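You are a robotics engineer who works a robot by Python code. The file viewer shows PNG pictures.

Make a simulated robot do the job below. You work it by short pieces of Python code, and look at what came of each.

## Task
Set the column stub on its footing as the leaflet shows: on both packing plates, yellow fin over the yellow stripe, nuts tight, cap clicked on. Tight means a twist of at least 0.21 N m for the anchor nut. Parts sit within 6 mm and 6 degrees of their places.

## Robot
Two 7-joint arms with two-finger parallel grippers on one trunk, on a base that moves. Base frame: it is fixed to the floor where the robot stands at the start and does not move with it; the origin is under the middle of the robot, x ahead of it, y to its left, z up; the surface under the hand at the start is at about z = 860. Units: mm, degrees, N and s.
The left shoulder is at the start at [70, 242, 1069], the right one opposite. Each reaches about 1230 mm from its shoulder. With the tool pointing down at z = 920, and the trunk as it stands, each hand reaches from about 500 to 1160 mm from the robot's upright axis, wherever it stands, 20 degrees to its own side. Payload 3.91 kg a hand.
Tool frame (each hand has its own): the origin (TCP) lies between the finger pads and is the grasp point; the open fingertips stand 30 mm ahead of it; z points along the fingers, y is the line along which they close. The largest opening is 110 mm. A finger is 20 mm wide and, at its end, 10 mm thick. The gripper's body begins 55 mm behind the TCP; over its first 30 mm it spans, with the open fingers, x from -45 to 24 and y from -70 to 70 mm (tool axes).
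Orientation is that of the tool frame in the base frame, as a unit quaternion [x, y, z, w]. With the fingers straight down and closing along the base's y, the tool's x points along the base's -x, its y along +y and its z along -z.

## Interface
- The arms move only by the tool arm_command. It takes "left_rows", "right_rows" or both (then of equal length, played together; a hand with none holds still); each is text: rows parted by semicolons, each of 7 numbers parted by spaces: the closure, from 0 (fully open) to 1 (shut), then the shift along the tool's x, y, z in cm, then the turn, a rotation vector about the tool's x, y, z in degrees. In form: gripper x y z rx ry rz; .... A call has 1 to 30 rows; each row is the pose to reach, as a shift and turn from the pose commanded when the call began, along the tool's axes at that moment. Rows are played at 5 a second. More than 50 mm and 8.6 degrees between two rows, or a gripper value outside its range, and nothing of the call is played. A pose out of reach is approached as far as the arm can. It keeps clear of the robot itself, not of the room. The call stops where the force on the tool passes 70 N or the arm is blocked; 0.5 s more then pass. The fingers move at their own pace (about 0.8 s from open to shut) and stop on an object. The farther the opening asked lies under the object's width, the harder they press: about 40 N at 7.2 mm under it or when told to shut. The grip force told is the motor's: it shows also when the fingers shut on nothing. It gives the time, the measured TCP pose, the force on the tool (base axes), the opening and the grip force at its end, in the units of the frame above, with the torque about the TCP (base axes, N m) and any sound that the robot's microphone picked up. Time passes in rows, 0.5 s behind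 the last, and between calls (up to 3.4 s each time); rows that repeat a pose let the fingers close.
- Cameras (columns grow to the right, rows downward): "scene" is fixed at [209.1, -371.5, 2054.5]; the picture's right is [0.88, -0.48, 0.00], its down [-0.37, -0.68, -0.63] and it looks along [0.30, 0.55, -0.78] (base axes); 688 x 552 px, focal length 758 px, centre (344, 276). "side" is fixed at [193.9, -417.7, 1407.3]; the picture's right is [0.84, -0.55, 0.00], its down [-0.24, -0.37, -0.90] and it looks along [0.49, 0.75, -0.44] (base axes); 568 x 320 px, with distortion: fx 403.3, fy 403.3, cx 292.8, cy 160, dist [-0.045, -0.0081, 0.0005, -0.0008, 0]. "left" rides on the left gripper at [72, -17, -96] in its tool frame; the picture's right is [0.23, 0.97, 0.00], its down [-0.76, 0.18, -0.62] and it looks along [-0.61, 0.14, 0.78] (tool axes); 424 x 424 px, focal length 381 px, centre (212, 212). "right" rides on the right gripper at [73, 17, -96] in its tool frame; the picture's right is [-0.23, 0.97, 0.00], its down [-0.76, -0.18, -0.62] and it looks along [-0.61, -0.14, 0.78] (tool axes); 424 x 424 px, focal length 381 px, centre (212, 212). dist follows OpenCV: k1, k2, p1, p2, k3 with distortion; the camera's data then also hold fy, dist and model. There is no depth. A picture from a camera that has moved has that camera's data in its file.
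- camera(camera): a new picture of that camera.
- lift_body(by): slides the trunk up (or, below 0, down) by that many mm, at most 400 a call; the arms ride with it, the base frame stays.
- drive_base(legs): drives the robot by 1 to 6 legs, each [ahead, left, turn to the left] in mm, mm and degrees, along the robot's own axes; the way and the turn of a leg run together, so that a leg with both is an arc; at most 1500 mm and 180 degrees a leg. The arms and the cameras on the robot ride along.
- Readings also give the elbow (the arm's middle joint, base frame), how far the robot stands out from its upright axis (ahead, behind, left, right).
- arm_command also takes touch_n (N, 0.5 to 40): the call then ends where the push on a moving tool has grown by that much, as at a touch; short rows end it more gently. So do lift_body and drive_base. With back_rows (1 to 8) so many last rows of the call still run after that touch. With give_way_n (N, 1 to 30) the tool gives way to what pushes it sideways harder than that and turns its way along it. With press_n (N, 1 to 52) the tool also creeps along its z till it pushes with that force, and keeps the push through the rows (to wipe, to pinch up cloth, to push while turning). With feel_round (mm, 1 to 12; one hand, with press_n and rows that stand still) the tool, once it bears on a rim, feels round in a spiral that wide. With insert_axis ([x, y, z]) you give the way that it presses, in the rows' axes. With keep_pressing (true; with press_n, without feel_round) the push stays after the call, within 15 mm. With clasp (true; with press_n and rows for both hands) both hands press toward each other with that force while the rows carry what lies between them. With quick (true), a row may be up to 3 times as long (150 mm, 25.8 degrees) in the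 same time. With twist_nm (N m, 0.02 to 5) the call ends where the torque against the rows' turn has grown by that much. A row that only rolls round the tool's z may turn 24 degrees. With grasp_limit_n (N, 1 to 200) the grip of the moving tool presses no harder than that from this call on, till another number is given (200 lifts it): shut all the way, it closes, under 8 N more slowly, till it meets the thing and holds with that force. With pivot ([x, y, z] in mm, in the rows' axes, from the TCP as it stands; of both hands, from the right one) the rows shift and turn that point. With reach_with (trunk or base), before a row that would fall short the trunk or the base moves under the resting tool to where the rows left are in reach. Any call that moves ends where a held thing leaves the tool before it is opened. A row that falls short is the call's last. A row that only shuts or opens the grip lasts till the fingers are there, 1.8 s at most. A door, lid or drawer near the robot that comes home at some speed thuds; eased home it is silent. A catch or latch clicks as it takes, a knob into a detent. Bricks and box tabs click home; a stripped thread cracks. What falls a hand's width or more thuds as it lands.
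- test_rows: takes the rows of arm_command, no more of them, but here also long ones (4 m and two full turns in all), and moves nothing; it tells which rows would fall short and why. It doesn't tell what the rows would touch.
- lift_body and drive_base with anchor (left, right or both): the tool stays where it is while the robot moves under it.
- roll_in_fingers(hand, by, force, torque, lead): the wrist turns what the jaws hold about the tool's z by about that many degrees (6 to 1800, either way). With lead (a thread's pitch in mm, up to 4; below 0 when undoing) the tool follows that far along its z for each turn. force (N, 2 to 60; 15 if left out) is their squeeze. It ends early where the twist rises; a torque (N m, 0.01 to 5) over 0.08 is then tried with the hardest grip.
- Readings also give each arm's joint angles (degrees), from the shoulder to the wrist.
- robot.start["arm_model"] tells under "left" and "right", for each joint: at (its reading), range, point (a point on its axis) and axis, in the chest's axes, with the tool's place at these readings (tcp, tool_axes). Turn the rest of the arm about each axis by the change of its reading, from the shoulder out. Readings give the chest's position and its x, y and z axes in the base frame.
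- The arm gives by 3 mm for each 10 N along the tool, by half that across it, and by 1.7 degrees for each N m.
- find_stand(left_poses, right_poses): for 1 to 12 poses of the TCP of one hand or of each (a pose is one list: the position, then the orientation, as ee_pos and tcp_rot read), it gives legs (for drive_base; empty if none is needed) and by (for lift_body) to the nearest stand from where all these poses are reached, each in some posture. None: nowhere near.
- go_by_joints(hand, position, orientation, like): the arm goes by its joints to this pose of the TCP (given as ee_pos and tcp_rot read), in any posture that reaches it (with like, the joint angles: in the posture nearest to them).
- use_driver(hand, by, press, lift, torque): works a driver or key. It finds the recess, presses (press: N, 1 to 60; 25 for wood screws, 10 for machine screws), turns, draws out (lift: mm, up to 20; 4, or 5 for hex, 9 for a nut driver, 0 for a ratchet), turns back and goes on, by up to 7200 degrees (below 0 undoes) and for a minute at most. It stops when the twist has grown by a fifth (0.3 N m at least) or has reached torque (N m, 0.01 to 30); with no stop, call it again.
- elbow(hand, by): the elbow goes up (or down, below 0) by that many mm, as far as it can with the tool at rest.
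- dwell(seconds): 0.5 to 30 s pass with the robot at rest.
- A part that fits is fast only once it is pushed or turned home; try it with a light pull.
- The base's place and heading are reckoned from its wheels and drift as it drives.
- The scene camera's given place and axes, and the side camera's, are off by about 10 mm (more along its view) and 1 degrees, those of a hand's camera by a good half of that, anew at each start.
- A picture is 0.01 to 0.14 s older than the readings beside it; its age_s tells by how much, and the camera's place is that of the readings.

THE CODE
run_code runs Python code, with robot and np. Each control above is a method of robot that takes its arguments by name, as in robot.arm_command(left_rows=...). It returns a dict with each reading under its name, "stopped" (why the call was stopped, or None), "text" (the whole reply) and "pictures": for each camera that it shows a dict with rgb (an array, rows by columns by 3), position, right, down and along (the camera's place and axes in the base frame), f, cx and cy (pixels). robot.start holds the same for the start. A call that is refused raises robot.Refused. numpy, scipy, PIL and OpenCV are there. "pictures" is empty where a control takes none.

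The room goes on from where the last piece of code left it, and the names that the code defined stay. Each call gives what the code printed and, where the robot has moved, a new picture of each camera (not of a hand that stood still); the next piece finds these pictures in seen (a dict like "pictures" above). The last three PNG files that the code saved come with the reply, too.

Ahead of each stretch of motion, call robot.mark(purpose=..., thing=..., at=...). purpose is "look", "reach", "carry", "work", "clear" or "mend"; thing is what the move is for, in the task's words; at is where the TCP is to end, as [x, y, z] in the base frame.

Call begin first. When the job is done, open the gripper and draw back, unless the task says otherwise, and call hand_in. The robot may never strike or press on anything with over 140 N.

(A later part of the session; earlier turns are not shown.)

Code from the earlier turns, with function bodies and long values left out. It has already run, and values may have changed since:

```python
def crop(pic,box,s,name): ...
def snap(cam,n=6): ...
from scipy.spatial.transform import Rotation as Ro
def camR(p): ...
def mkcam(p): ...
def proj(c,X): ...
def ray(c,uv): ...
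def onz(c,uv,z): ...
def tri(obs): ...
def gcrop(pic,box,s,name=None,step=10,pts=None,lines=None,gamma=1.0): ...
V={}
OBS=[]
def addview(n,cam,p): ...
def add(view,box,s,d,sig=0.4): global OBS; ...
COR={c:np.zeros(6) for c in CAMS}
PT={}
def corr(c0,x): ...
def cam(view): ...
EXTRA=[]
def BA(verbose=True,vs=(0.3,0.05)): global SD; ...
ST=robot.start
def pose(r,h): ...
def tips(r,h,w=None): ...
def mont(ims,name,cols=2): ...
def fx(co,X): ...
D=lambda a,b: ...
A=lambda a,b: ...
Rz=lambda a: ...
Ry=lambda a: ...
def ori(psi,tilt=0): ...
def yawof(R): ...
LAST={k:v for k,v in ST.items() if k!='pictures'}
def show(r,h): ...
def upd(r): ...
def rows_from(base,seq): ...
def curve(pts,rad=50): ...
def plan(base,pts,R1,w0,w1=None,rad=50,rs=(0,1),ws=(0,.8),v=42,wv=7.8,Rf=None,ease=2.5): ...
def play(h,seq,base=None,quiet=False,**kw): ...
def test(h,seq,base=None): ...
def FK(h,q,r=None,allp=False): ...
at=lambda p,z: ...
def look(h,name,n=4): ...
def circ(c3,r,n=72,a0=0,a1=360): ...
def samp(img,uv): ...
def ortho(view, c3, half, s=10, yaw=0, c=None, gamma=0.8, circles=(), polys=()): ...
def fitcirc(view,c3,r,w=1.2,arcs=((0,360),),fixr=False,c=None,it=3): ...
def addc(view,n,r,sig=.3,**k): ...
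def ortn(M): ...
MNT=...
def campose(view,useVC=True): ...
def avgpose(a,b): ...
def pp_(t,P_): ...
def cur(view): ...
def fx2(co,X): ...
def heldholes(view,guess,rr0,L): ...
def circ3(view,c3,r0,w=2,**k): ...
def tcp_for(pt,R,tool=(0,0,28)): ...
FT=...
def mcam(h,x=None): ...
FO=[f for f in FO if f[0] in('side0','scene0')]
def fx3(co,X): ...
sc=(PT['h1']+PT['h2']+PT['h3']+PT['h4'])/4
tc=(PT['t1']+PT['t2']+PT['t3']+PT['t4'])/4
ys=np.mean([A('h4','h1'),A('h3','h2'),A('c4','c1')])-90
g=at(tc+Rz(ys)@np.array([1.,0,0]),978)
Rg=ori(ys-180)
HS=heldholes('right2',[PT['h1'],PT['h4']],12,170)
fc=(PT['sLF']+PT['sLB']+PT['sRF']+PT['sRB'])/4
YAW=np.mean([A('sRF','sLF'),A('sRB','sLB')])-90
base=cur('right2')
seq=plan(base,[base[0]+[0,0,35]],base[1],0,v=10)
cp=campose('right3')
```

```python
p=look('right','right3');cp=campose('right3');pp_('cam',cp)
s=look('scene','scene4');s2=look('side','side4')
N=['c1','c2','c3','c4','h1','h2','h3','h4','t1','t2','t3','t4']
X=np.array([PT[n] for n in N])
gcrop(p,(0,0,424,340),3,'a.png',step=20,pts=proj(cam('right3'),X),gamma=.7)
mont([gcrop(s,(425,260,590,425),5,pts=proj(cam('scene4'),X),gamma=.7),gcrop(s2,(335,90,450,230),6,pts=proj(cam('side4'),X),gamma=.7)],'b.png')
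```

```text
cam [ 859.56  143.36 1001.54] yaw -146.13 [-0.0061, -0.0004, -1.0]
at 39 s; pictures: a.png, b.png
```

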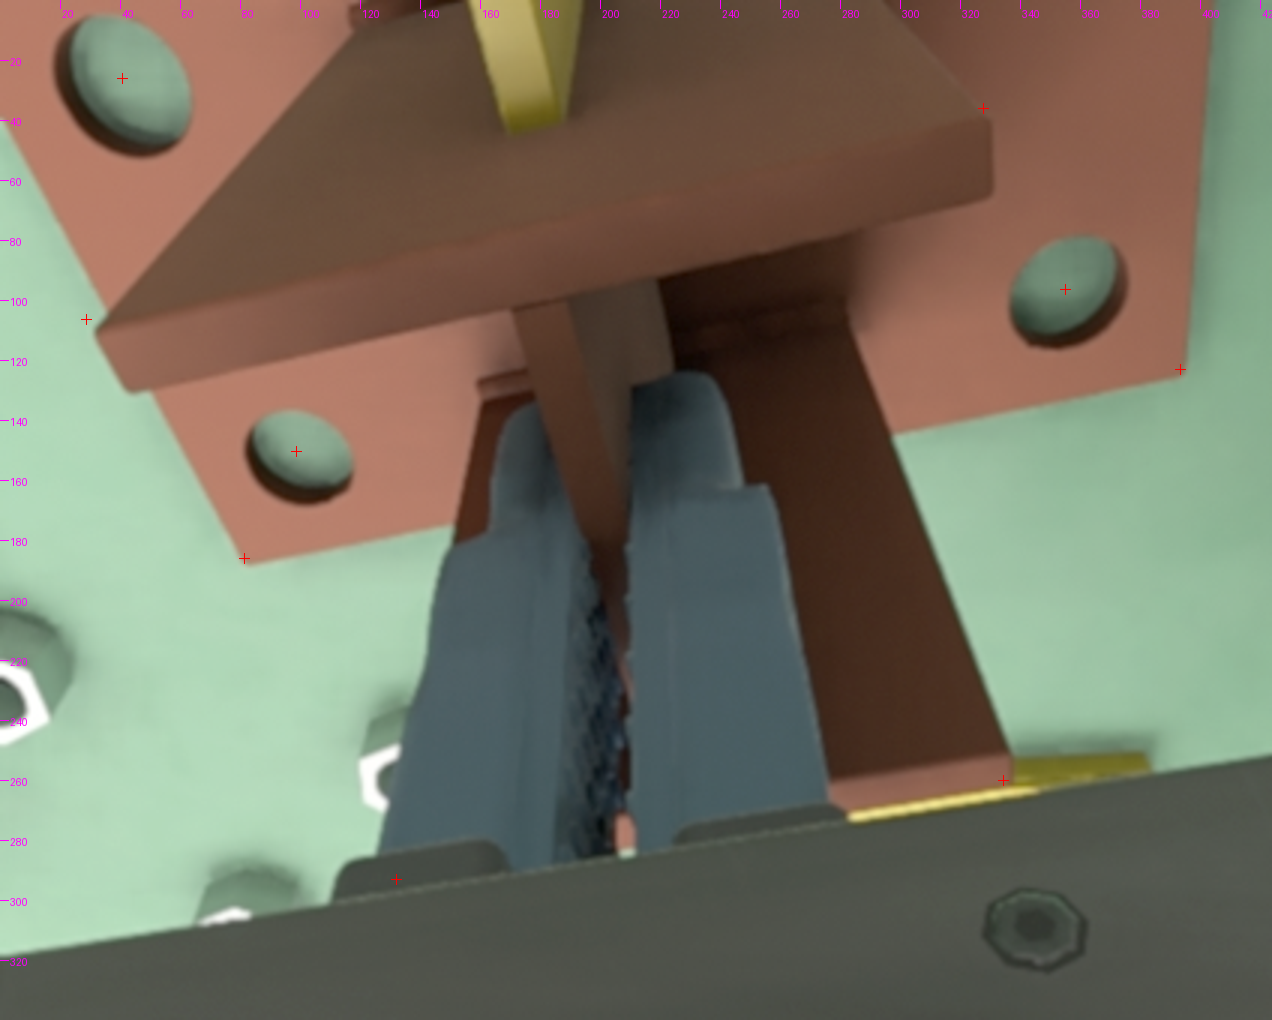

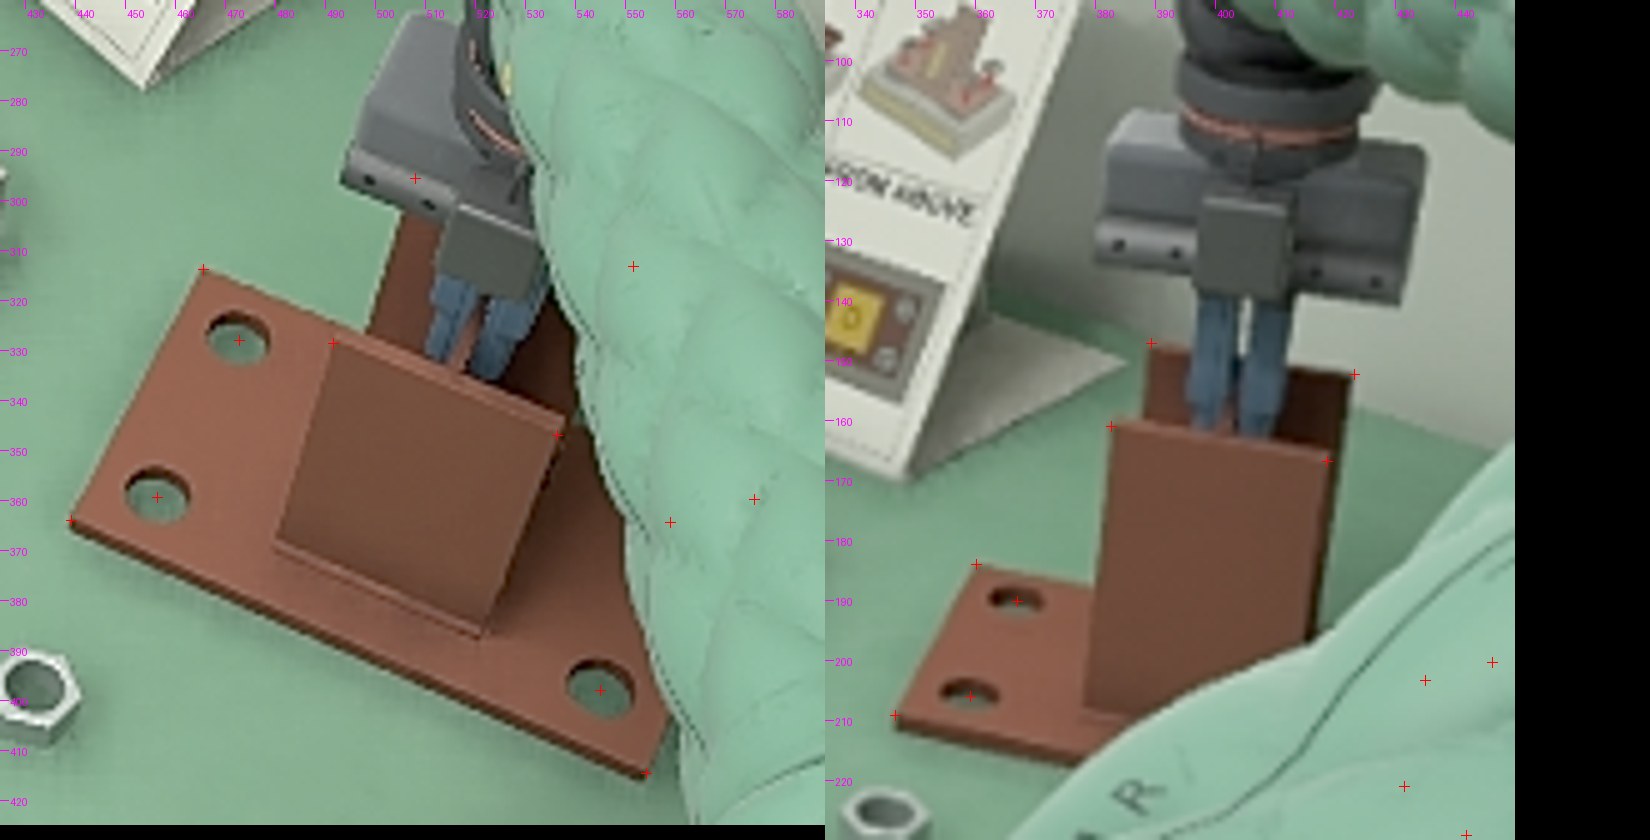

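```python
r=upd(robot.dwell(seconds=1.0)); show(r,'right')
TAU={'left':32,'right':30}
def dual(c,a,back=0):
    # c: middle of the column's top, a: direction of the fin
    e=Rz(a)[:,0]; out={}
    for h,sg in(('left',1),('right',-1)):
        R=ori(a-180,-sg*TAU[h]); out[h]=(tcp_for(np.asarray(c)+sg*36.5*e+[0,0,-32],R,(0,0,7+back)),R)
    return out
def test2(L,Rr,bl=None,br=None):
    print(robot.test_rows(left_rows=rows_from(bl or pose(LAST,'left'),L),right_rows=rows_from(br or pose(LAST,'right'),Rr))['text'])
pl=pose(LAST,'left');pr=pose(LAST,'right')
L=[(pl[0]+[0,-30,180],ori(0,0),100),(np.array([850,430,1170.]),ori(-70,-15),100)]
Rr=[(pr[0]+[0,0,40],pr[1],100),(*dual(tc,ys,60)['right'],100)]
for d in [dual(tc,ys,70),dual(tc,ys),dual(tc+[0,0,125],ys)]+[dual(at(tc+(fc-tc)*f,1123),ys+(YAW+180-ys)*f) for f in np.linspace(0,1,17)[1:]]+[dual(at(fc,1057),YAW+180)]:
    L.append((*d['left'],80));Rr.append((*d['right'],80))
test2(L,Rr)
```

```text
t 40.5 stop None | p [ 860.2  145.5 1001.3] yaw -146.17 z [-0.004, -0.001, -1.0] w 5.3 gf 39.8 F [-0.2, 1.9, -32.5] T [-0.16, 0.08, 0.04] q [111.6, 7.7, -108.3, 74.1, -65.4, 81.8, 27.3]
    {'left_mean force': [0.01, -0.11, -0.02], 'right_mean force': [-1.04, 0.54, -32.78]}
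left hand would fall short: row 3, 4, 5, 6 (row 3: joint 1, 2 at its end (1 is at the shoulder); short by 68.0 mm and 19.0 degrees; another posture of the arm reaches the last pose; with reach_with the robot looks for a place from which the rows are in reach)
right hand would fall short: row 20, 21, 22 (row 20: joint 2 at its end (1 is at the shoulder); short by 6.0 mm and 2.0 degrees; no clear posture reaches the last pose from here; it does with the base 100.0 mm ahead and 0.0 to the left; it does with the tool turned by [25.0, 5.0, -15.0] degrees about the base axes; with reach_with the robot looks for a place from which the rows are in reach)
at 40 s; pictures: scene, side
```

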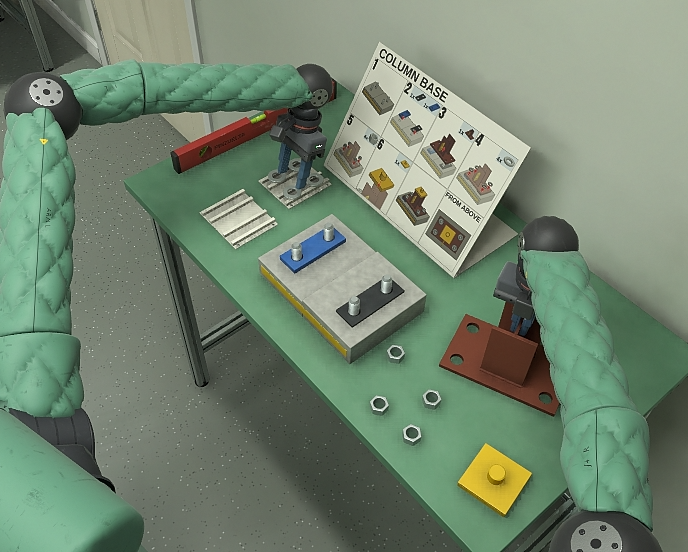

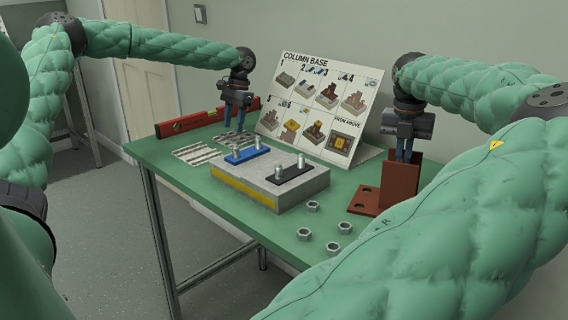

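```python
import time
AM={h:dict(a=np.array([np.array(x)/np.linalg.norm(x) for x in ST['arm_model'][h]['axis']]),p=np.array(ST['arm_model'][h]['point']),q=np.array(ST['arm_model'][h]['at']),rg=np.array(ST['arm_model'][h]['range']),t=np.array(ST['arm_model'][h]['tcp']),R=ortn(np.array(ST['arm_model'][h]['tool_axes']).T)) for h in('left','right')}
for h in AM: AM[h]['K']=[np.array([[0,-a[2],a[1]],[a[2],0,-a[0]],[-a[1],a[0],0]]) for a in AM[h]['a']]
# chest pose that makes the model agree with the start readings
CR=ortn(sum(pose(ST,h)[1]@AM[h]['R'].T for h in AM)); CP=np.mean([pose(ST,h)[0]-CR@AM[h]['t'] for h in AM],0)
print(CR.round(4).tolist(),CP)
def fk(h,q,st=(0,0,0,0)):
    m=AM[h]; R=Rz(st[2])@CR if st[2] else CR; t=(Rz(st[2])@CP if st[2] else CP)+np.array([st[0],st[1],st[3]]); ps=[];ax=[]
    for i in range(7):
        ps.append(R@m['p'][i]+t); ax.append(R@m['a'][i]); th=np.radians(q[i]-m['q'][i]); K=m['K'][i]
        Ri=np.eye(3)+np.sin(th)*K+(1-np.cos(th))*K@K
        t=t+R@(m['p'][i]-Ri@m['p'][i]); R=R@Ri
    return R@m['t']+t,R@m['R'],np.array(ps),np.array(ax)
for v in ['left1','left4','left5','left8','left9','right1','right2']:
    h=V[v][0]; L_=V[v][2]['L']; f=fk(h,L_[h+'_joint angles']); print(v,f[0]-campose(v)[0],f[2][3]-L_[h+'_elbow'],L_['trunk travel left (down, up)'])
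def ik(h,p,R,q0,st=(0,0,0,0),n=40,mar=1.):
    q=np.array(q0,float); lo=AM[h]['rg'][:,0]+mar; hi=AM[h]['rg'][:,1]-mar
    for it in range(n):
        P_,R_,ps,ax=fk(h,q,st); M=R@R_.T
        e=np.r_[p-P_,300*Ro.from_matrix(M).as_rotvec()]
        if np.linalg.norm(e)<.1: break
        J=np.r_[np.cross(ax,P_-ps).T,300*ax.T]; fr=np.ones(7,bool)
        for k in range(3):
            Jf=J*fr; dq=np.degrees(Jf.T@np.linalg.solve(Jf@Jf.T+25*np.eye(6),e))
            bad=((q<=lo)&(dq<0))|((q>=hi)&(dq>0))
            if not bad.any(): break
            fr&=~bad
        q=np.clip(q+dq*min(1,12/(abs(dq).max()+1e-9)),lo,hi)
    return q,np.linalg.norm(e)
def track(h,poses,q0,st=(0,0,0,0)):
    Q=[];E=[];q=q0
    for P_ in poses:
        q,e=ik(h,P_[0],P_[1],q,st); Q.append(q);E.append(e)
    return np.array(Q),np.array(E)
def carrypath(n=24):
    return [dual(tc,ys,60),dual(tc,ys),dual(tc+[0,0,60],ys),dual(tc+[0,0,125],ys)]+[dual(at(tc+(fc-tc)*f,1123),ys+(YAW+180-ys)*f) for f in np.linspace(0,1,n)[1:]]+[dual(at(fc,1057),YAW+180),dual(at(fc,1057),YAW+180,60)]
print([onz(cam('scene0'),uv,859) for uv in [(125,183),(350,422),(451,530),(338,82),(523,530),(595,461)]])
qL=np.array(LAST['left_joint angles']);qR=np.array(LAST['right_joint angles'])
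for st in [(0,0,0,0),(100,0,0,0),(100,40,10,0),(150,40,10,0),(120,60,0,0)]:
  for tl,tr in [(32,30),(40,20),(45,12),(52,0)]:
    TAU.update(left=tl,right=tr); cp_=carrypath()
    ap=plan(pl,[pl[0]+[0,-30,200],np.array([850,430,1170.]),cp_[0]['left'][0]],cp_[0]['left'][1],0)
    Ql,El=track('left',ap+[d['left'] for d in cp_],qL,st); Qr,Er=track('right',[d['right'] for d in cp_],qR,st)
    Q2,E2=track('left',[d['left'] for d in cp_],[100,20,-100,60,70,-90,-100],st)
    print(st,tl,tr,'L err %.1f R err %.1f  L2 err %.1f'%(El.max(),Er.max(),E2.max()),Q2[1].round(),Q2[-2].round(),Qr[-2].round())
```

```text
[[0.9999, -0.0008, 0.014], [0.0007, 1.0, 0.0083], [-0.014, -0.0083, 0.9999]] [  15.78    7.34 1067.61]
left1 [-0.11 -1.12  1.38] [ 9.71  4.09 -2.69] [-514.0, 426.0]
left4 [-2.56 -0.32  2.05] [ 9.5   7.11 -3.03] [-514.0, 426.0]
left5 [ 0.08 -1.55  2.52] [ 7.59  3.29 -3.06] [-514.0, 426.0]
left8 [-3.47  0.02  3.19] [ 9.89  3.88 -4.86] [-514.0, 426.0]
left9 [-2.32 -0.05  1.55] [ 6.57  4.79 -7.31] [-514.0, 426.0]
right1 [-2.82 -0.79  1.6 ] [11.33  4.73 -3.17] [-514.0, 426.0]
right2 [-2.21 -1.18  2.98] [ 7.05  2.88 -3.95] [-514.0, 426.0]
[array([389.45, 928.21, 859.  ]), array([546.62, 176.85, 859.  ]), array([596.53, -65.75, 859.  ]), array([ 981.2 , 1031.47,  859.  ]), array([ 697.82, -119.92,  859.  ]), array([877.5 , -82.11, 859.  ])]
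(0, 0, 0, 0) 32 30 L err 60.6 R err 46.0  L2 err 0.1 [  89.   31.  -80.   69.  117. -107. -102.] [102.  80. -86. 131.  73. -86.  63.] [  95.  -22.  -78.   45.  -68.  114. -116.]
(0, 0, 0, 0) 40 20 L err 74.2 R err 55.3  L2 err 0.1 [  90.   30.  -83.   65.  126. -109. -103.] [110.  82. -96. 135.  65. -81.  65.] [ 107.  -22. -100.   46.  -51.   99. -122.]
(0, 0, 0, 0) 45 12 L err 83.1 R err 17.5  L2 err 0.1 [  93.   30.  -91.   62.  134. -108. -106.] [ 117.   83. -104.  136.   60.  -78.   68.] [ 105.  -21.  -92.   51.  -64.   98. -119.]
(0, 0, 0, 0) 52 0 L err 95.7 R err 0.0  L2 err 1.5 [ 100.   27. -108.   59.  151. -106. -113.] [ 150.   81. -141.  139.   52.  -71.   74.] [ 105.  -18.  -91.   60.  -75.   92. -114.]
(100, 0, 0, 0) 32 30 L err 3.8 R err 19.7  L2 err 3.8 [  89.   40.  -80.   88.  120. -102.  -92.] [103.  89. -83. 142.  77. -88.  64.] [  98.  -20.  -84.   58.  -57.  107. -107.]
(100, 0, 0, 0) 40 20 L err 33.1 R err 0.1  L2 err 33.1 [  86.   39.  -78.   85.  126. -104.  -93.] [ 82.  90. -63. 143.  70. -84.  64.] [ 101.  -19.  -85.   63.  -63.  101. -106.]
(100, 0, 0, 0) 45 12 L err 51.0 R err 0.0  L2 err 51.1 [  85.   39.  -77.   83.  130. -105.  -93.] [ 38.  92. -21. 143.  67. -80.  65.] [ 102.  -17.  -86.   68.  -68.   97. -105.]
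(100, 0, 0, 0) 52 0 L err 75.5 R err 0.0  L2 err 75.5 [  83.   38.  -76.   81.  135. -107.  -92.] [-19.  87.  37. 143.  60. -80.  63.] [ 105.  -16.  -88.   74.  -76.   91. -102.]
(100, 40, 10, 0) 32 30 L err 116.9 R err 0.0  L2 err 0.0 [  88.   22.  -79.   79.  118. -103.  -93.] [105.  70. -88. 140.  75. -87.  71.] [  99.   -2.  -87.   73.  -53.  102. -101.]
(100, 40, 10, 0) 40 20 L err 126.6 R err 0.0  L2 err 15.8 [  86.   21.  -77.   76.  124. -106.  -93.] [103.  71. -87. 143.  66. -85.  74.] [ 101.   -1.  -88.   78.  -60.   98. -100.]
(100, 40, 10, 0) 45 12 L err 133.2 R err 0.0  L2 err 34.1 [  85.   21.  -76.   74.  127. -107.  -93.] [ 90.  71. -73. 143.  61. -87.  72.] [103.  -1. -89.  81. -66.  94. -99.]
(100, 40, 10, 0) 52 0 L err 143.0 R err 0.0  L2 err 58.9 [  85.   21.  -79.   72.  135. -107.  -94.] [  49.   57.  -28.  143.   48. -103.   58.] [106.   0. -91.  87. -75.  90. -95.]
(150, 40, 10, 0) 32 30 L err 85.8 R err 0.0  L2 err 22.2 [  88.   26.  -79.   88.  120. -101.  -89.] [ 92.  72. -71. 143.  78. -93.  70.] [ 99.  -2. -86.  80. -52.  99. -96.]
(150, 40, 10, 0) 40 20 L err 93.7 R err 0.0  L2 err 52.2 [  86.   26.  -78.   85.  125. -103.  -89.] [  50.   55.  -22.  143.   64. -114.   60.] [101.  -1. -87.  84. -59.  95. -95.]
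(150, 40, 10, 0) 45 12 L err 99.7 R err 0.0  L2 err 70.8 [  84.   25.  -77.   84.  129. -104.  -89.] [  48.   53.  -19.  143.   58. -114.   56.] [103.  -1. -88.  87. -65.  93. -93.]
(150, 40, 10, 0) 52 0 L err 135.9 R err 0.1  L2 err 96.2 [  82.   25.  -75.   82.  134. -105.  -89.] [  43.   48.  -14.  143.   50. -114.   50.] [106.  -0. -89.  92. -74.  90. -90.]
(120, 60, 0, 0) 32 30 L err 34.4 R err 0.0  L2 err 34.4 [  88.   36.  -79.   90.  120. -100.  -87.] [  66.   78.  -41.  143.   78. -100.   70.] [  98.  -12.  -84.   71.  -55.  104. -103.]
(120, 60, 0, 0) 40 20 L err 64.5 R err 0.0  L2 err 64.5 [  86.   36.  -77.   88.  126. -101.  -88.] [  42.   63.  -12.  143.   66. -114.   62.] [ 101.  -11.  -85.   76.  -61.   99. -102.]
(120, 60, 0, 0) 45 12 L err 83.1 R err 0.0  L2 err 83.1 [  84.   36.  -76.   86.  130. -102.  -88.] [  40.   61.   -9.  143.   61. -114.   59.] [ 103.  -10.  -86.   79.  -67.   96. -100.]
(120, 60, 0, 0) 52 0 L err 108.8 R err 0.0  L2 err 108.8 [  82.   35.  -75.   84.  135. -103.  -88.] [  37.   56.   -5.  143.   53. -114.   53.] [105.  -9. -88.  85. -75.  91. -97.]
at 40 s; pictures: none, as the robot has not moved
```

```python
def marg(h,Q): 
    m=np.minimum(Q-AM[h]['rg'][:,0],AM[h]['rg'][:,1]-Q).min(0); return '%d@j%d'%(m.min(),m.argmin()+1)
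def segd(a,b,c,d):
    s=np.linspace(0,1,25)[:,None]; A_=a+(b-a)*s; B_=c+(d-c)*s
    return np.linalg.norm(A_[:,None]-B_[None],axis=2).min()
TAU.update(left=32,right=30); cp_=carrypath()
LEAN={'sLF':(182,62),'sLB':(142,22),'sRF':(-38,-158),'sRB':(2,-118)}
def strokeposes(s,tilt,z=940,off=0):
    return [(tcp_for(at(PT[s],z),ori(a+off,tilt),(0,0,22)),ori(a+off,tilt)) for a in np.linspace(*LEAN[s],9)]
for st in [(0,0,0,0),(0,0,15,0),(50,10,15,0),(80,20,15,0),(80,60,10,0),(100,20,20,0),(60,100,12,0),(80,100,12,0),(80,100,12,80),(80,20,15,80),(100,100,15,80),(70,160,8,60)]:
    Qr,Er=track('right',[d['right'] for d in cp_],qR,st)
    Q2,E2=track('left',[d['left'] for d in cp_],[100,20,-100,60,70,-90,-100],st)
    dm=min(segd(*fk('left',a,st)[2][[3,5]],*fk('right',b,st)[2][[3,5]]) for a,b in zip(Q2,Qr))
    print(st,'L %.1f %s R %.1f %s forearms %.0f'%(E2.max(),marg('left',Q2),Er.max(),marg('right',Qr),dm))
    o=''
    for s in LEAN:
        for h,q0 in(('right',[105,0,-100,70,-65,85,-20]),('left',[100,50,-95,100,85,-85,0])):
            if h=='left' and s[1]=='R': continue
            for tilt,off in((22,0),(-25,-180)):
                if s[1]=='R' and off: continue
                ps=strokeposes(s,tilt,off=off); best=None
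                for q7 in(-120,0,120):
                    q0[6]=q7; Q,E=track(h,ps[4::-1]+ps,q0,st)
                    if best is None or E.max()<best[0]-.2: best=(E.max(),marg(h,Q))
                o+=' | %s %s%+d %.0f %s'%(s,h[0],tilt,*best)
    print('    ',o)
```

```text
(0, 0, 0, 0) L 0.1 1@j6 R 46.0 1@j2 forearms 216
      | sLF r+22 168 1@j2 | sLF r-25 166 1@j2 | sLF l+22 45 1@j2 | sLF l-25 0 15@j4 | sLB r+22 243 1@j2 | sLB r-25 216 1@j2 | sLB l+22 0 2@j7 | sLB l-25 0 3@j6 | sRF r+22 0 6@j2 | sRB r+22 0 10@j2
(0, 0, 15, 0) L 0.0 1@j6 R 0.1 2@j6 forearms 231
      | sLF r+22 81 1@j2 | sLF r-25 0 2@j2 | sLF l+22 154 1@j3 | sLF l-25 0 19@j6 | sLB r+22 222 1@j2 | sLB r-25 1 1@j2 | sLB l+22 0 3@j7 | sLB l-25 0 4@j6 | sRF r+22 0 13@j3 | sRB r+22 0 22@j3
(50, 10, 15, 0) L 0.1 1@j6 R 0.1 6@j6 forearms 250
      | sLF r+22 87 1@j2 | sLF r-25 0 3@j2 | sLF l+22 170 1@j3 | sLF l-25 0 15@j4 | sLB r+22 219 1@j2 | sLB r-25 0 1@j2 | sLB l+22 0 1@j7 | sLB l-25 0 5@j6 | sRF r+22 0 14@j3 | sRB r+22 0 21@j3
(80, 20, 15, 0) L 0.1 2@j6 R 0.0 8@j6 forearms 257
      | sLF r+22 89 1@j2 | sLF r-25 0 3@j2 | sLF l+22 180 1@j3 | sLF l-25 0 12@j4 | sLB r+22 209 1@j2 | sLB r-25 0 2@j2 | sLB l+22 0 1@j7 | sLB l-25 0 6@j6 | sRF r+22 0 15@j3 | sRB r+22 0 20@j3
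(80, 60, 10, 0) L 0.0 4@j4 R 0.0 7@j6 forearms 255
      | sLF r+22 90 1@j2 | sLF r-25 0 2@j2 | sLF l+22 209 1@j3 | sLF l-25 0 7@j4 | sLB r+22 186 1@j2 | sLB r-25 0 1@j2 | sLB l+22 12 1@j3 | sLB l-25 0 7@j6 | sRF r+22 0 17@j3 | sRB r+22 0 22@j3
(100, 20, 20, 0) L 0.1 2@j6 R 0.0 11@j6 forearms 259
      | sLF r+22 76 1@j2 | sLF r-25 0 8@j2 | sLF l+22 168 1@j3 | sLF l-25 0 12@j4 | sLB r+22 227 1@j2 | sLB r-25 0 8@j2 | sLB l+22 0 1@j7 | sLB l-25 0 6@j6 | sRF r+22 0 15@j3 | sRB r+22 0 19@j3
(60, 100, 12, 0) L 0.0 4@j6 R 0.0 8@j6 forearms 254
      | sLF r+22 59 1@j2 | sLF r-25 0 8@j2 | sLF l+22 209 1@j3 | sLF l-25 0 8@j4 | sLB r+22 194 1@j2 | sLB r-25 0 7@j2 | sLB l+22 16 1@j3 | sLB l-25 0 8@j6 | sRF r+22 0 16@j3 | sRB r+22 0 21@j3
(80, 100, 12, 0) L 0.0 4@j4 R 0.0 9@j6 forearms 259
      | sLF r+22 64 1@j2 | sLF r-25 0 8@j2 | sLF l+22 215 1@j3 | sLF l-25 0 6@j4 | sLB r+22 186 1@j2 | sLB r-25 0 7@j2 | sLB l+22 21 1@j3 | sLB l-25 0 9@j6 | sRF r+22 0 16@j3 | sRB r+22 0 21@j3
(80, 100, 12, 80) L 0.0 1@j4 R 0.0 15@j6 forearms 260
      | sLF r+22 77 1@j2 | sLF r-25 0 7@j2 | sLF l+22 211 1@j3 | sLF l-25 0 6@j4 | sLB r+22 187 1@j2 | sLB r-25 0 6@j2 | sLB l+22 29 1@j3 | sLB l-25 0 14@j6 | sRF r+22 0 17@j3 | sRB r+22 0 18@j3
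(80, 20, 15, 80) L 0.0 5@j4 R 0.0 13@j6 forearms 259
      | sLF r+22 100 1@j2 | sLF r-25 0 2@j2 | sLF l+22 90 1@j6 | sLF l-25 0 11@j4 | sLB r+22 207 1@j2 | sLB r-25 0 1@j2 | sLB l+22 0 1@j7 | sLB l-25 0 11@j6 | sRF r+22 0 15@j3 | sRB r+22 0 17@j3
(100, 100, 15, 80) L 0.7 1@j4 R 0.0 14@j4 forearms 265
      | sLF r+22 71 1@j2 | sLF r-25 0 9@j2 | sLF l+22 207 1@j3 | sLF l-25 0 5@j4 | sLB r+22 192 1@j2 | sLB r-25 0 9@j2 | sLB l+22 27 1@j3 | sLB l-25 0 14@j6 | sRF r+22 0 17@j4 | sRB r+22 0 18@j3
(70, 160, 8, 60) L 0.0 1@j4 R 0.0 12@j6 forearms 256
      | sLF r+22 59 1@j2 | sLF r-25 0 9@j2 | sLF l+22 239 1@j3 | sLF l-25 0 3@j4 | sLB r+22 168 1@j2 | sLB r-25 0 8@j2 | sLB l+22 52 1@j3 | sLB l-25 0 15@j6 | sRF r+22 0 18@j4 | sRB r+22 0 20@j3
at 40 s; pictures: none, as the robot has not moved
```

```python
TAU.update(left=30,right=30); cp_=carrypath()
for st in [(70,10,17,0),(80,20,17,0),(60,0,18,0)]:
  Qr,Er=track('right',[d['right'] for d in cp_],qR,st); print(st,marg('right',Qr),Qr[1].round(),Qr[-2].round())
  for q1,q3 in [(100,-100),(108,-108),(115,-120),(125,-130)]:
    Q2,E2=track('left',[d['left'] for d in cp_],[q1,15,q3,65,110,-90,-100],st)
    print('  ',q1,'%.1f'%E2.max(),marg('left',Q2),Q2[0].round(),Q2[3].round(),Q2[-2].round(),fk('left',Q2[1],st)[2][3].round(),fk('left',Q2[-2],st)[2][3].round())
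# gripper shape from the side view
cp=campose('right3'); Tt=lambda X:cp[0]+np.asarray(X,float)@cp[1].T
def boxl(x0,x1,y0,y1,z0,z1):
    a=[[x0,y0],[x1,y0],[x1,y1],[x0,y1],[x0,y0]]
    return [[[*p,z] for p in a] for z in(z0,z1)]+[[[*p,z0],[*p,z1]] for p in a[:4]]
BX=[(-24,24,-60,60,-100,-55),(-45,-24,-17,17,-92,-55)]
def camcube(h,half=14,d0=0,d1=-28): return [MNT[h][0]+np.array(L_,float)@MNT[h][1].T for L_ in boxl(-half,half,-half,half,d1,d0)]
def glines(h,P_): return [P_[0]+np.asarray(L_,float)@P_[1].T for L_ in sum([boxl(*b) for b in BX],[])+camcube(h)]
mont([gcrop(V['side4'][2],(365,80,450,170),7,lines=[proj(cam('side4'),L_) for L_ in glines('right',cp)],gamma=.6),
 gcrop(V['side2'][2],(250,100,335,190),7,lines=[proj(cam('side2'),L_) for L_ in glines('left',cur('left8'))],gamma=.6),
 gcrop(V['scene0'][2],(125,85,235,175),6,lines=[proj(cam('scene0'),L_) for L_ in glines('left',campose('left0'))],gamma=.6),
 gcrop(V['side0'][2],(365,0,475,90),6,lines=[proj(cam('side0'),L_) for L_ in glines('right',campose('right0'))],gamma=.6)],'a.png')
```

```text
(70, 10, 17, 0) 8@j6 [ 122.   41. -120.  118. -101.   56.   64.] [  99.    3.  -89.   71.  -52.  102. -102.]
   100 0.0 8@j6 [  99.   10.  -92.   61.  126. -104. -108.] [ 103.   11.  -90.   64.  130. -106. -103.] [ 130.   58. -118.  131.   81.  -69.   69.] [ 558.  501. 1126.] [ 188.  764. 1252.]
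   108 0.0 10@j6 [ 102.   10.  -97.   61.  131. -102. -110.] [ 106.   11.  -95.   64.  134. -104. -105.] [ 141.   53. -132.  131.   84.  -61.   70.] [ 556.  498. 1150.] [ 178.  737. 1318.]
   115 0.1 1@j3 [ 105.   10. -104.   61.  136. -100. -112.] [ 110.   10. -102.   64.  139. -102. -108.] [ 152.   45. -146.  131.   87.  -50.   71.] [ 553.  491. 1180.] [ 171.  686. 1398.]
   125 0.0 1@j3 [ 108.    9. -110.   61.  141.  -97. -115.] [ 113.    9. -108.   64.  144.  -99. -111.] [ 152.   45. -146.  131.   87.  -50.   71.] [ 551.  481. 1206.] [ 171.  686. 1398.]
(80, 20, 17, 0) 9@j6 [ 123.   43. -120.  120. -101.   56.   64.] [ 100.    4.  -89.   74.  -52.  101. -101.]
   100 0.0 9@j6 [  99.   11.  -92.   64.  127. -104. -106.] [ 103.   11.  -90.   66.  130. -106. -102.] [ 130.   58. -118.  132.   81.  -70.   70.] [ 567.  514. 1126.] [ 197.  773. 1255.]
   108 0.0 10@j4 [ 102.   11.  -97.   64.  131. -101. -108.] [ 106.   11.  -95.   66.  134. -103. -104.] [ 142.   53. -132.  132.   84.  -61.   71.] [ 565.  510. 1151.] [ 186.  744. 1323.]
   115 0.0 1@j3 [ 106.   10. -104.   64.  136.  -98. -111.] [ 110.   11. -102.   66.  139. -101. -107.] [ 153.   45. -146.  132.   87.  -50.   73.] [ 562.  503. 1182.] [ 179.  692. 1403.]
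   125 0.0 1@j3 [ 109.    9. -110.   64.  141.  -96. -113.] [ 113.   10. -108.   66.  144.  -98. -109.] [ 153.   45. -146.  132.   87.  -50.   73.] [ 559.  493. 1209.] [ 179.  692. 1403.]
(60, 0, 18, 0) 7@j6 [ 122.   41. -121.  117. -100.   56.   63.] [  99.    3.  -89.   69.  -53.  102. -103.]
   100 0.0 7@j6 [  99.    8.  -92.   58.  126. -106. -110.] [ 103.    9.  -90.   61.  129. -108. -105.] [ 130.   56. -119.  129.   81.  -68.   67.] [ 547.  484. 1125.] [ 176.  751. 1258.]
   108 0.0 9@j6 [ 102.    8.  -98.   58.  130. -104. -112.] [ 106.    9.  -95.   61.  133. -106. -107.] [ 141.   51. -133.  129.   84.  -59.   68.] [ 545.  481. 1148.] [ 167.  721. 1326.]
   115 0.0 1@j3 [ 105.    8. -104.   58.  136. -101. -114.] [ 109.    8. -102.   61.  139. -103. -110.] [ 151.   44. -146.  129.   88.  -48.   69.] [ 543.  474. 1176.] [ 162.  670. 1403.]
   125 0.1 1@j3 [ 108.    7. -110.   58.  141.  -99. -116.] [ 112.    8. -108.   61.  143. -101. -113.] [ 151.   44. -146.  129.   88.  -48.   69.] [ 540.  465. 1202.] [ 162.  670. 1403.]
at 40 s; pictures: a.png
```

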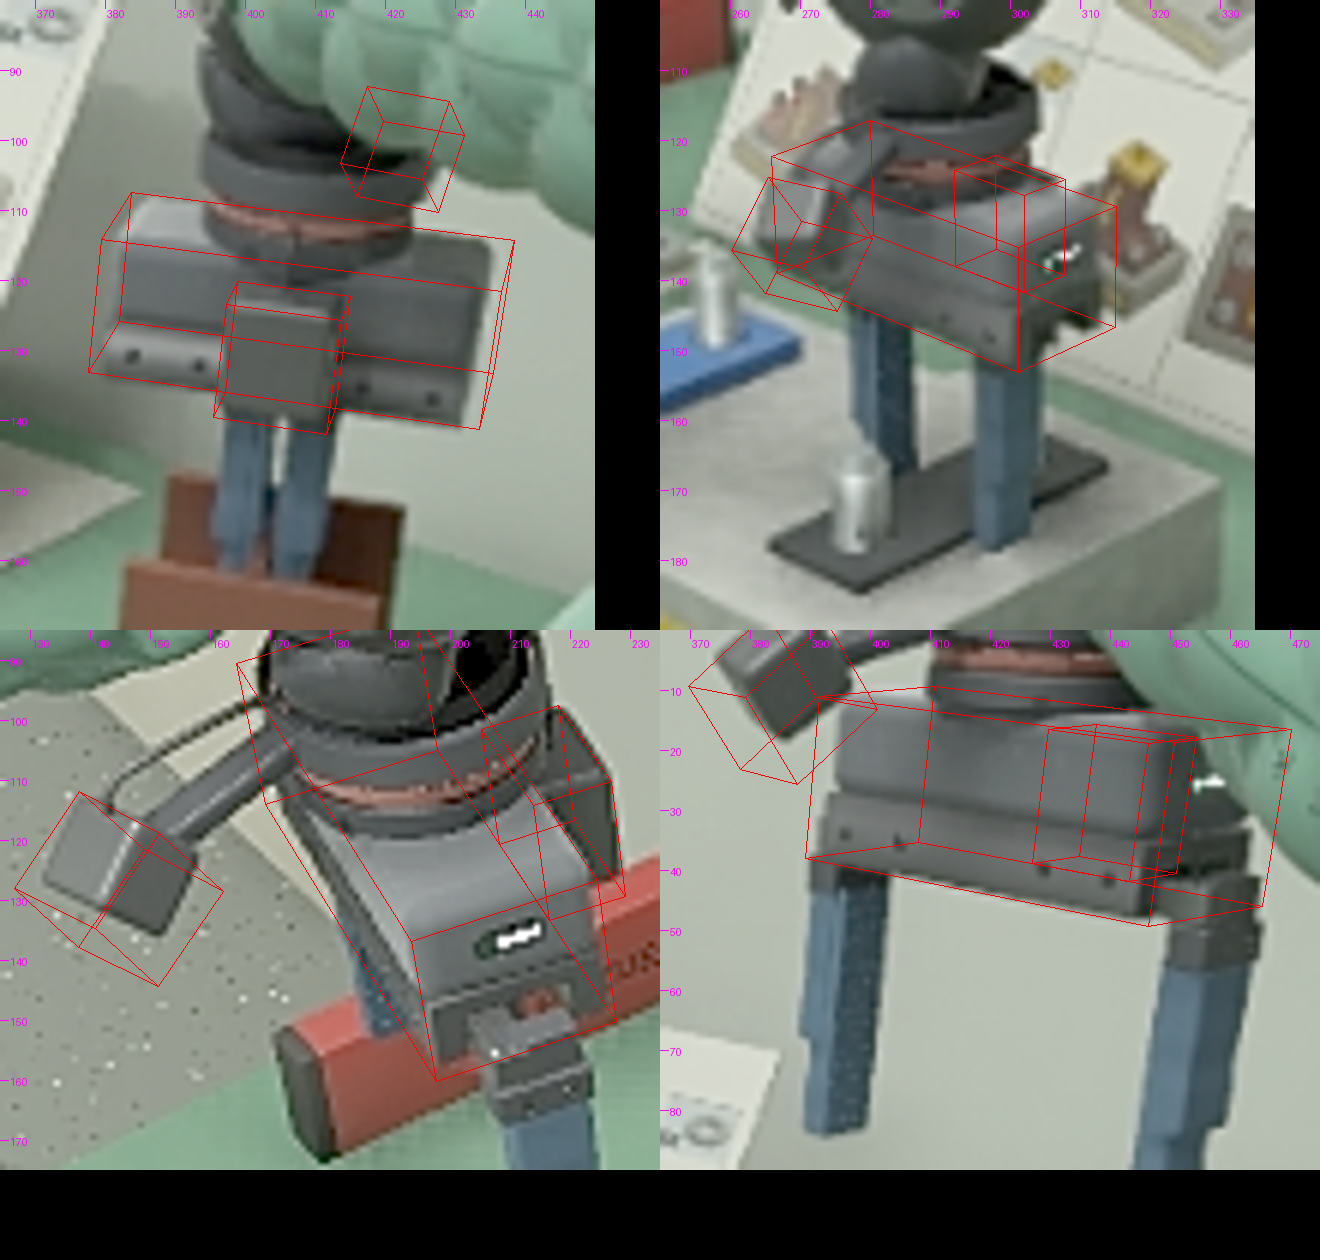

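```python
BX=[(-24,24,-58,58,-100,-55),(-45,-24,-17,17,-92,-55)]
def play2(L,Rr,bl=None,br=None,quiet=False,**kw):
    n=max(len(L),len(Rr)); L=L+[L[-1]]*(n-len(L)); Rr=Rr+[Rr[-1]]*(n-len(Rr)); assert n<=30
    r=upd(robot.arm_command(left_rows=rows_from(bl or pose(LAST,'left'),L),right_rows=rows_from(br or pose(LAST,'right'),Rr),**kw))
    if not quiet or r['stopped']: show(r,'left');show(r,'right')
    return r
br=avgpose(campose('right3'),pose(LAST,'right')); act=br[0].copy(); br=(br[0]+[0,0,10.5],br[1])
bl=cur('left9')
pre=dual(tc,ys,75)
robot.mark(purpose='mend',thing='column stub',at=pre['right'][0].tolist())
Rr=[(act+[0,0,5],br[1],0),(act,br[1],0),(act,br[1],0),(act,br[1],104)]+plan((act,br[1]),[act+[0,0,30],pre['right'][0]],pre['right'][1],104,v=25,rad=30)
L=[(bl[0],bl[1],52)]*4+plan(bl,[bl[0]+[-15,0,100],np.array([620,600,1170.])],ori(-10,0),52,104,rad=80,v=42)
test2(L+[L[-1]]*max(0,len(Rr)-len(L)),Rr+[Rr[-1]]*max(0,len(L)-len(Rr)),bl,br)
r=play2(L,Rr,bl,br)
p=look('right','right4');pp_('cam',campose('right4'));p=look('left','left10');print(pre['right'][0])
```

```text
every row is in reach
t 44.6 stop None | p [ 617.9  600.1 1169.6] yaw -10.21 z [-0.0, -0.002, -1.0] w 104.3 gf 0.0 F [0.0, -0.1, 0.3] T [-0.03, -0.01, 0.03] q [-7.9, 112.6, 22.8, 102.7, 114.8, -97.6, 10.4]
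    {"left joints allow a turn about the tool's z of": [180.0, -180.0], "right joints allow a turn about the tool's z of": [120.0, -220.0]}
t 44.6 stop None | p [ 794.5  100.7 1038.1] yaw -146.75 z [0.424, 0.272, -0.864] w 104.4 gf 0.0 F [-0.4, 0.3, 0.3] T [0.04, -0.02, 0.03] q [119.1, 21.9, -110.6, 102.2, -88.4, 54.6, 49.1]
    {"left joints allow a turn about the tool's z of": [180.0, -180.0], "right joints allow a turn about the tool's z of": [120.0, -220.0]}
cam [ 793.86   99.98 1037.97] yaw -146.78 [0.4211, 0.2707, -0.8657]
[ 794.69  100.92 1037.65]
at 45 s; pictures: scene, right, left, side
```

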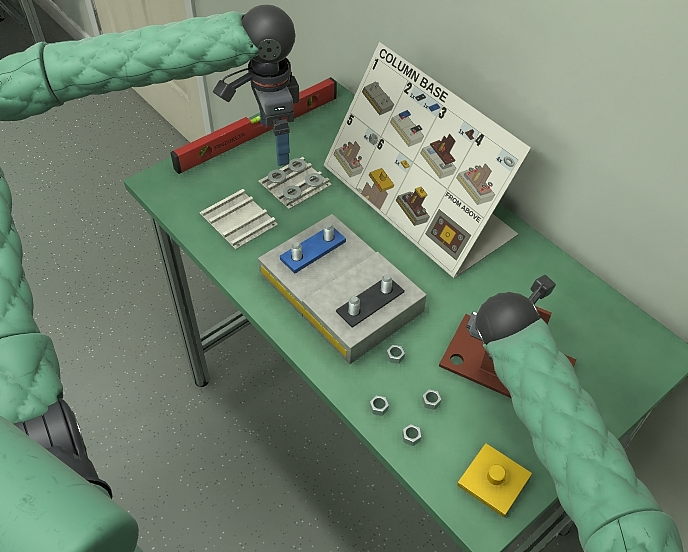

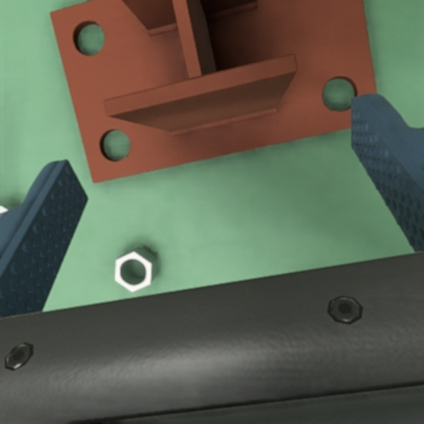

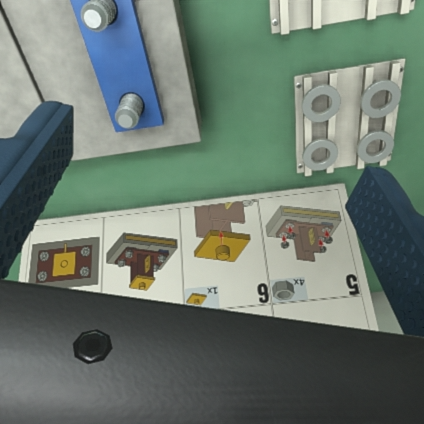

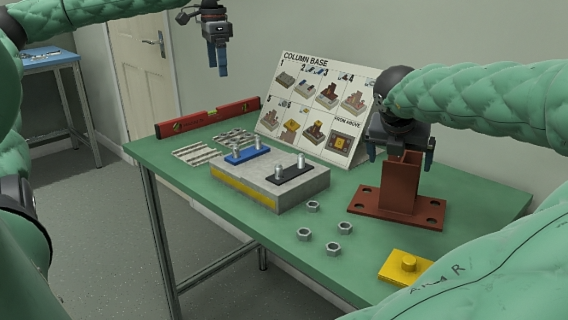

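```python
for n in('h1','h2'): addc('right4',n,12,w=2)
for n in('wFR','wBR','wBL','wFL'): addc('left10',n,20,arcs=((-70,100),),w=2,sig=.4)
for n in('sLF',): addc('left10',n,6,w=2)
OBS[:]=[o for o in OBS if o[0]!='right4']
BA(False,vs=(.8,.12))
robot.mark(purpose='mend',thing='column stub',at=pre['right'][0].tolist())
r=upd(robot.drive_base(legs=[[80,4,17]],anchor='both')); print(r['text'])
p=look('right','right5');pp_('cam',campose('right5'));p=look('left','left11');pp_('cam',campose('left11'))
X=np.array(list(PT.values()))
mont([gcrop(V[v][2],(0,0,424,300),1.7,pts=proj(cam(v),X),step=0) for v in('left10','left11','right4','right5')],'a.png')
```

```text
right4 h1 [778.95 192.05 867.9 ] d [-0.09 -0.77  0.  ] r 12.03 e 0.10 n 72
right4 h2 [845.28 236.51 867.89] d [-0.43 -0.52  0.  ] r 12.11 e 0.11 n 72
left10 wFR [702.72 718.18 873.71] d [ 3.18 -0.15  0.  ] r 19.75 e 0.21 n 33
left10 wBR [763.25 730.57 873.67] d [ 2.64 -0.42  0.  ] r 20.37 e 0.20 n 32
left10 wBL [751.   791.41 873.68] d [ 3.57 -0.2   0.  ] r 19.92 e 0.12 n 30
left10 wFL [694.94 779.25 873.69] d [ 3.08 -0.5   0.  ] r 20.05 e 0.20 n 31
left10 sLF [613.21 510.95 955.03] d [ 1.96 -0.85  0.  ] r 6.12 e 0.01 n 72
time_s: 47.5
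left_ee_pos: [617.5, 602.7, 1169.5]
left_tcp_rot: [0.086, 0.996, 0.002, 0.0]
left_force: [-0.4, -0.1, 0.1]
left_wrist_torque: [-0.02, 0.01, 0.01]
left_gripper_width: 104.3
left_finger_force: 0.0
left_joint angles: [-23.7, 129.2, 34.7, 105.0, 124.9, -85.1, 6.4]
left_elbow: [118.1, 707.3, 1383.0]
right_ee_pos: [795.9, 104.6, 1037.1]
right_tcp_rot: [0.923, 0.282, 0.251, -0.075]
right_force: [-0.2, 0.0, 0.7]
right_wrist_torque: [0.03, 0.01, -0.02]
right_gripper_width: 104.4
right_finger_force: 0.0
right_joint angles: [127.9, 44.9, -117.7, 123.0, -95.3, 60.6, 62.7]
right_elbow: [640.3, -438.5, 1303.9]
trunk travel left (down, up): [-514.0, 426.0]
robot x, y, heading: [79.6, 18.9, 17.0]
stands out: [750.0, 270.0, 750.0, 693.0]
chest position: [85.9, 20.1, 1067.9]
chest axes: [[0.9553, 0.2956, -0.0081], [-0.2956, 0.9553, -0.0008], [0.0075, 0.0032, 1.0]]
cam [ 793.89  101.7  1038.22] yaw -146.21 [0.4212, 0.278, -0.8633]
cam [ 616.83  602.14 1170.39] yaw -9.85 [0.0025, 0.002, -1.0]
at 48 s; pictures: scene, side, a.png
```

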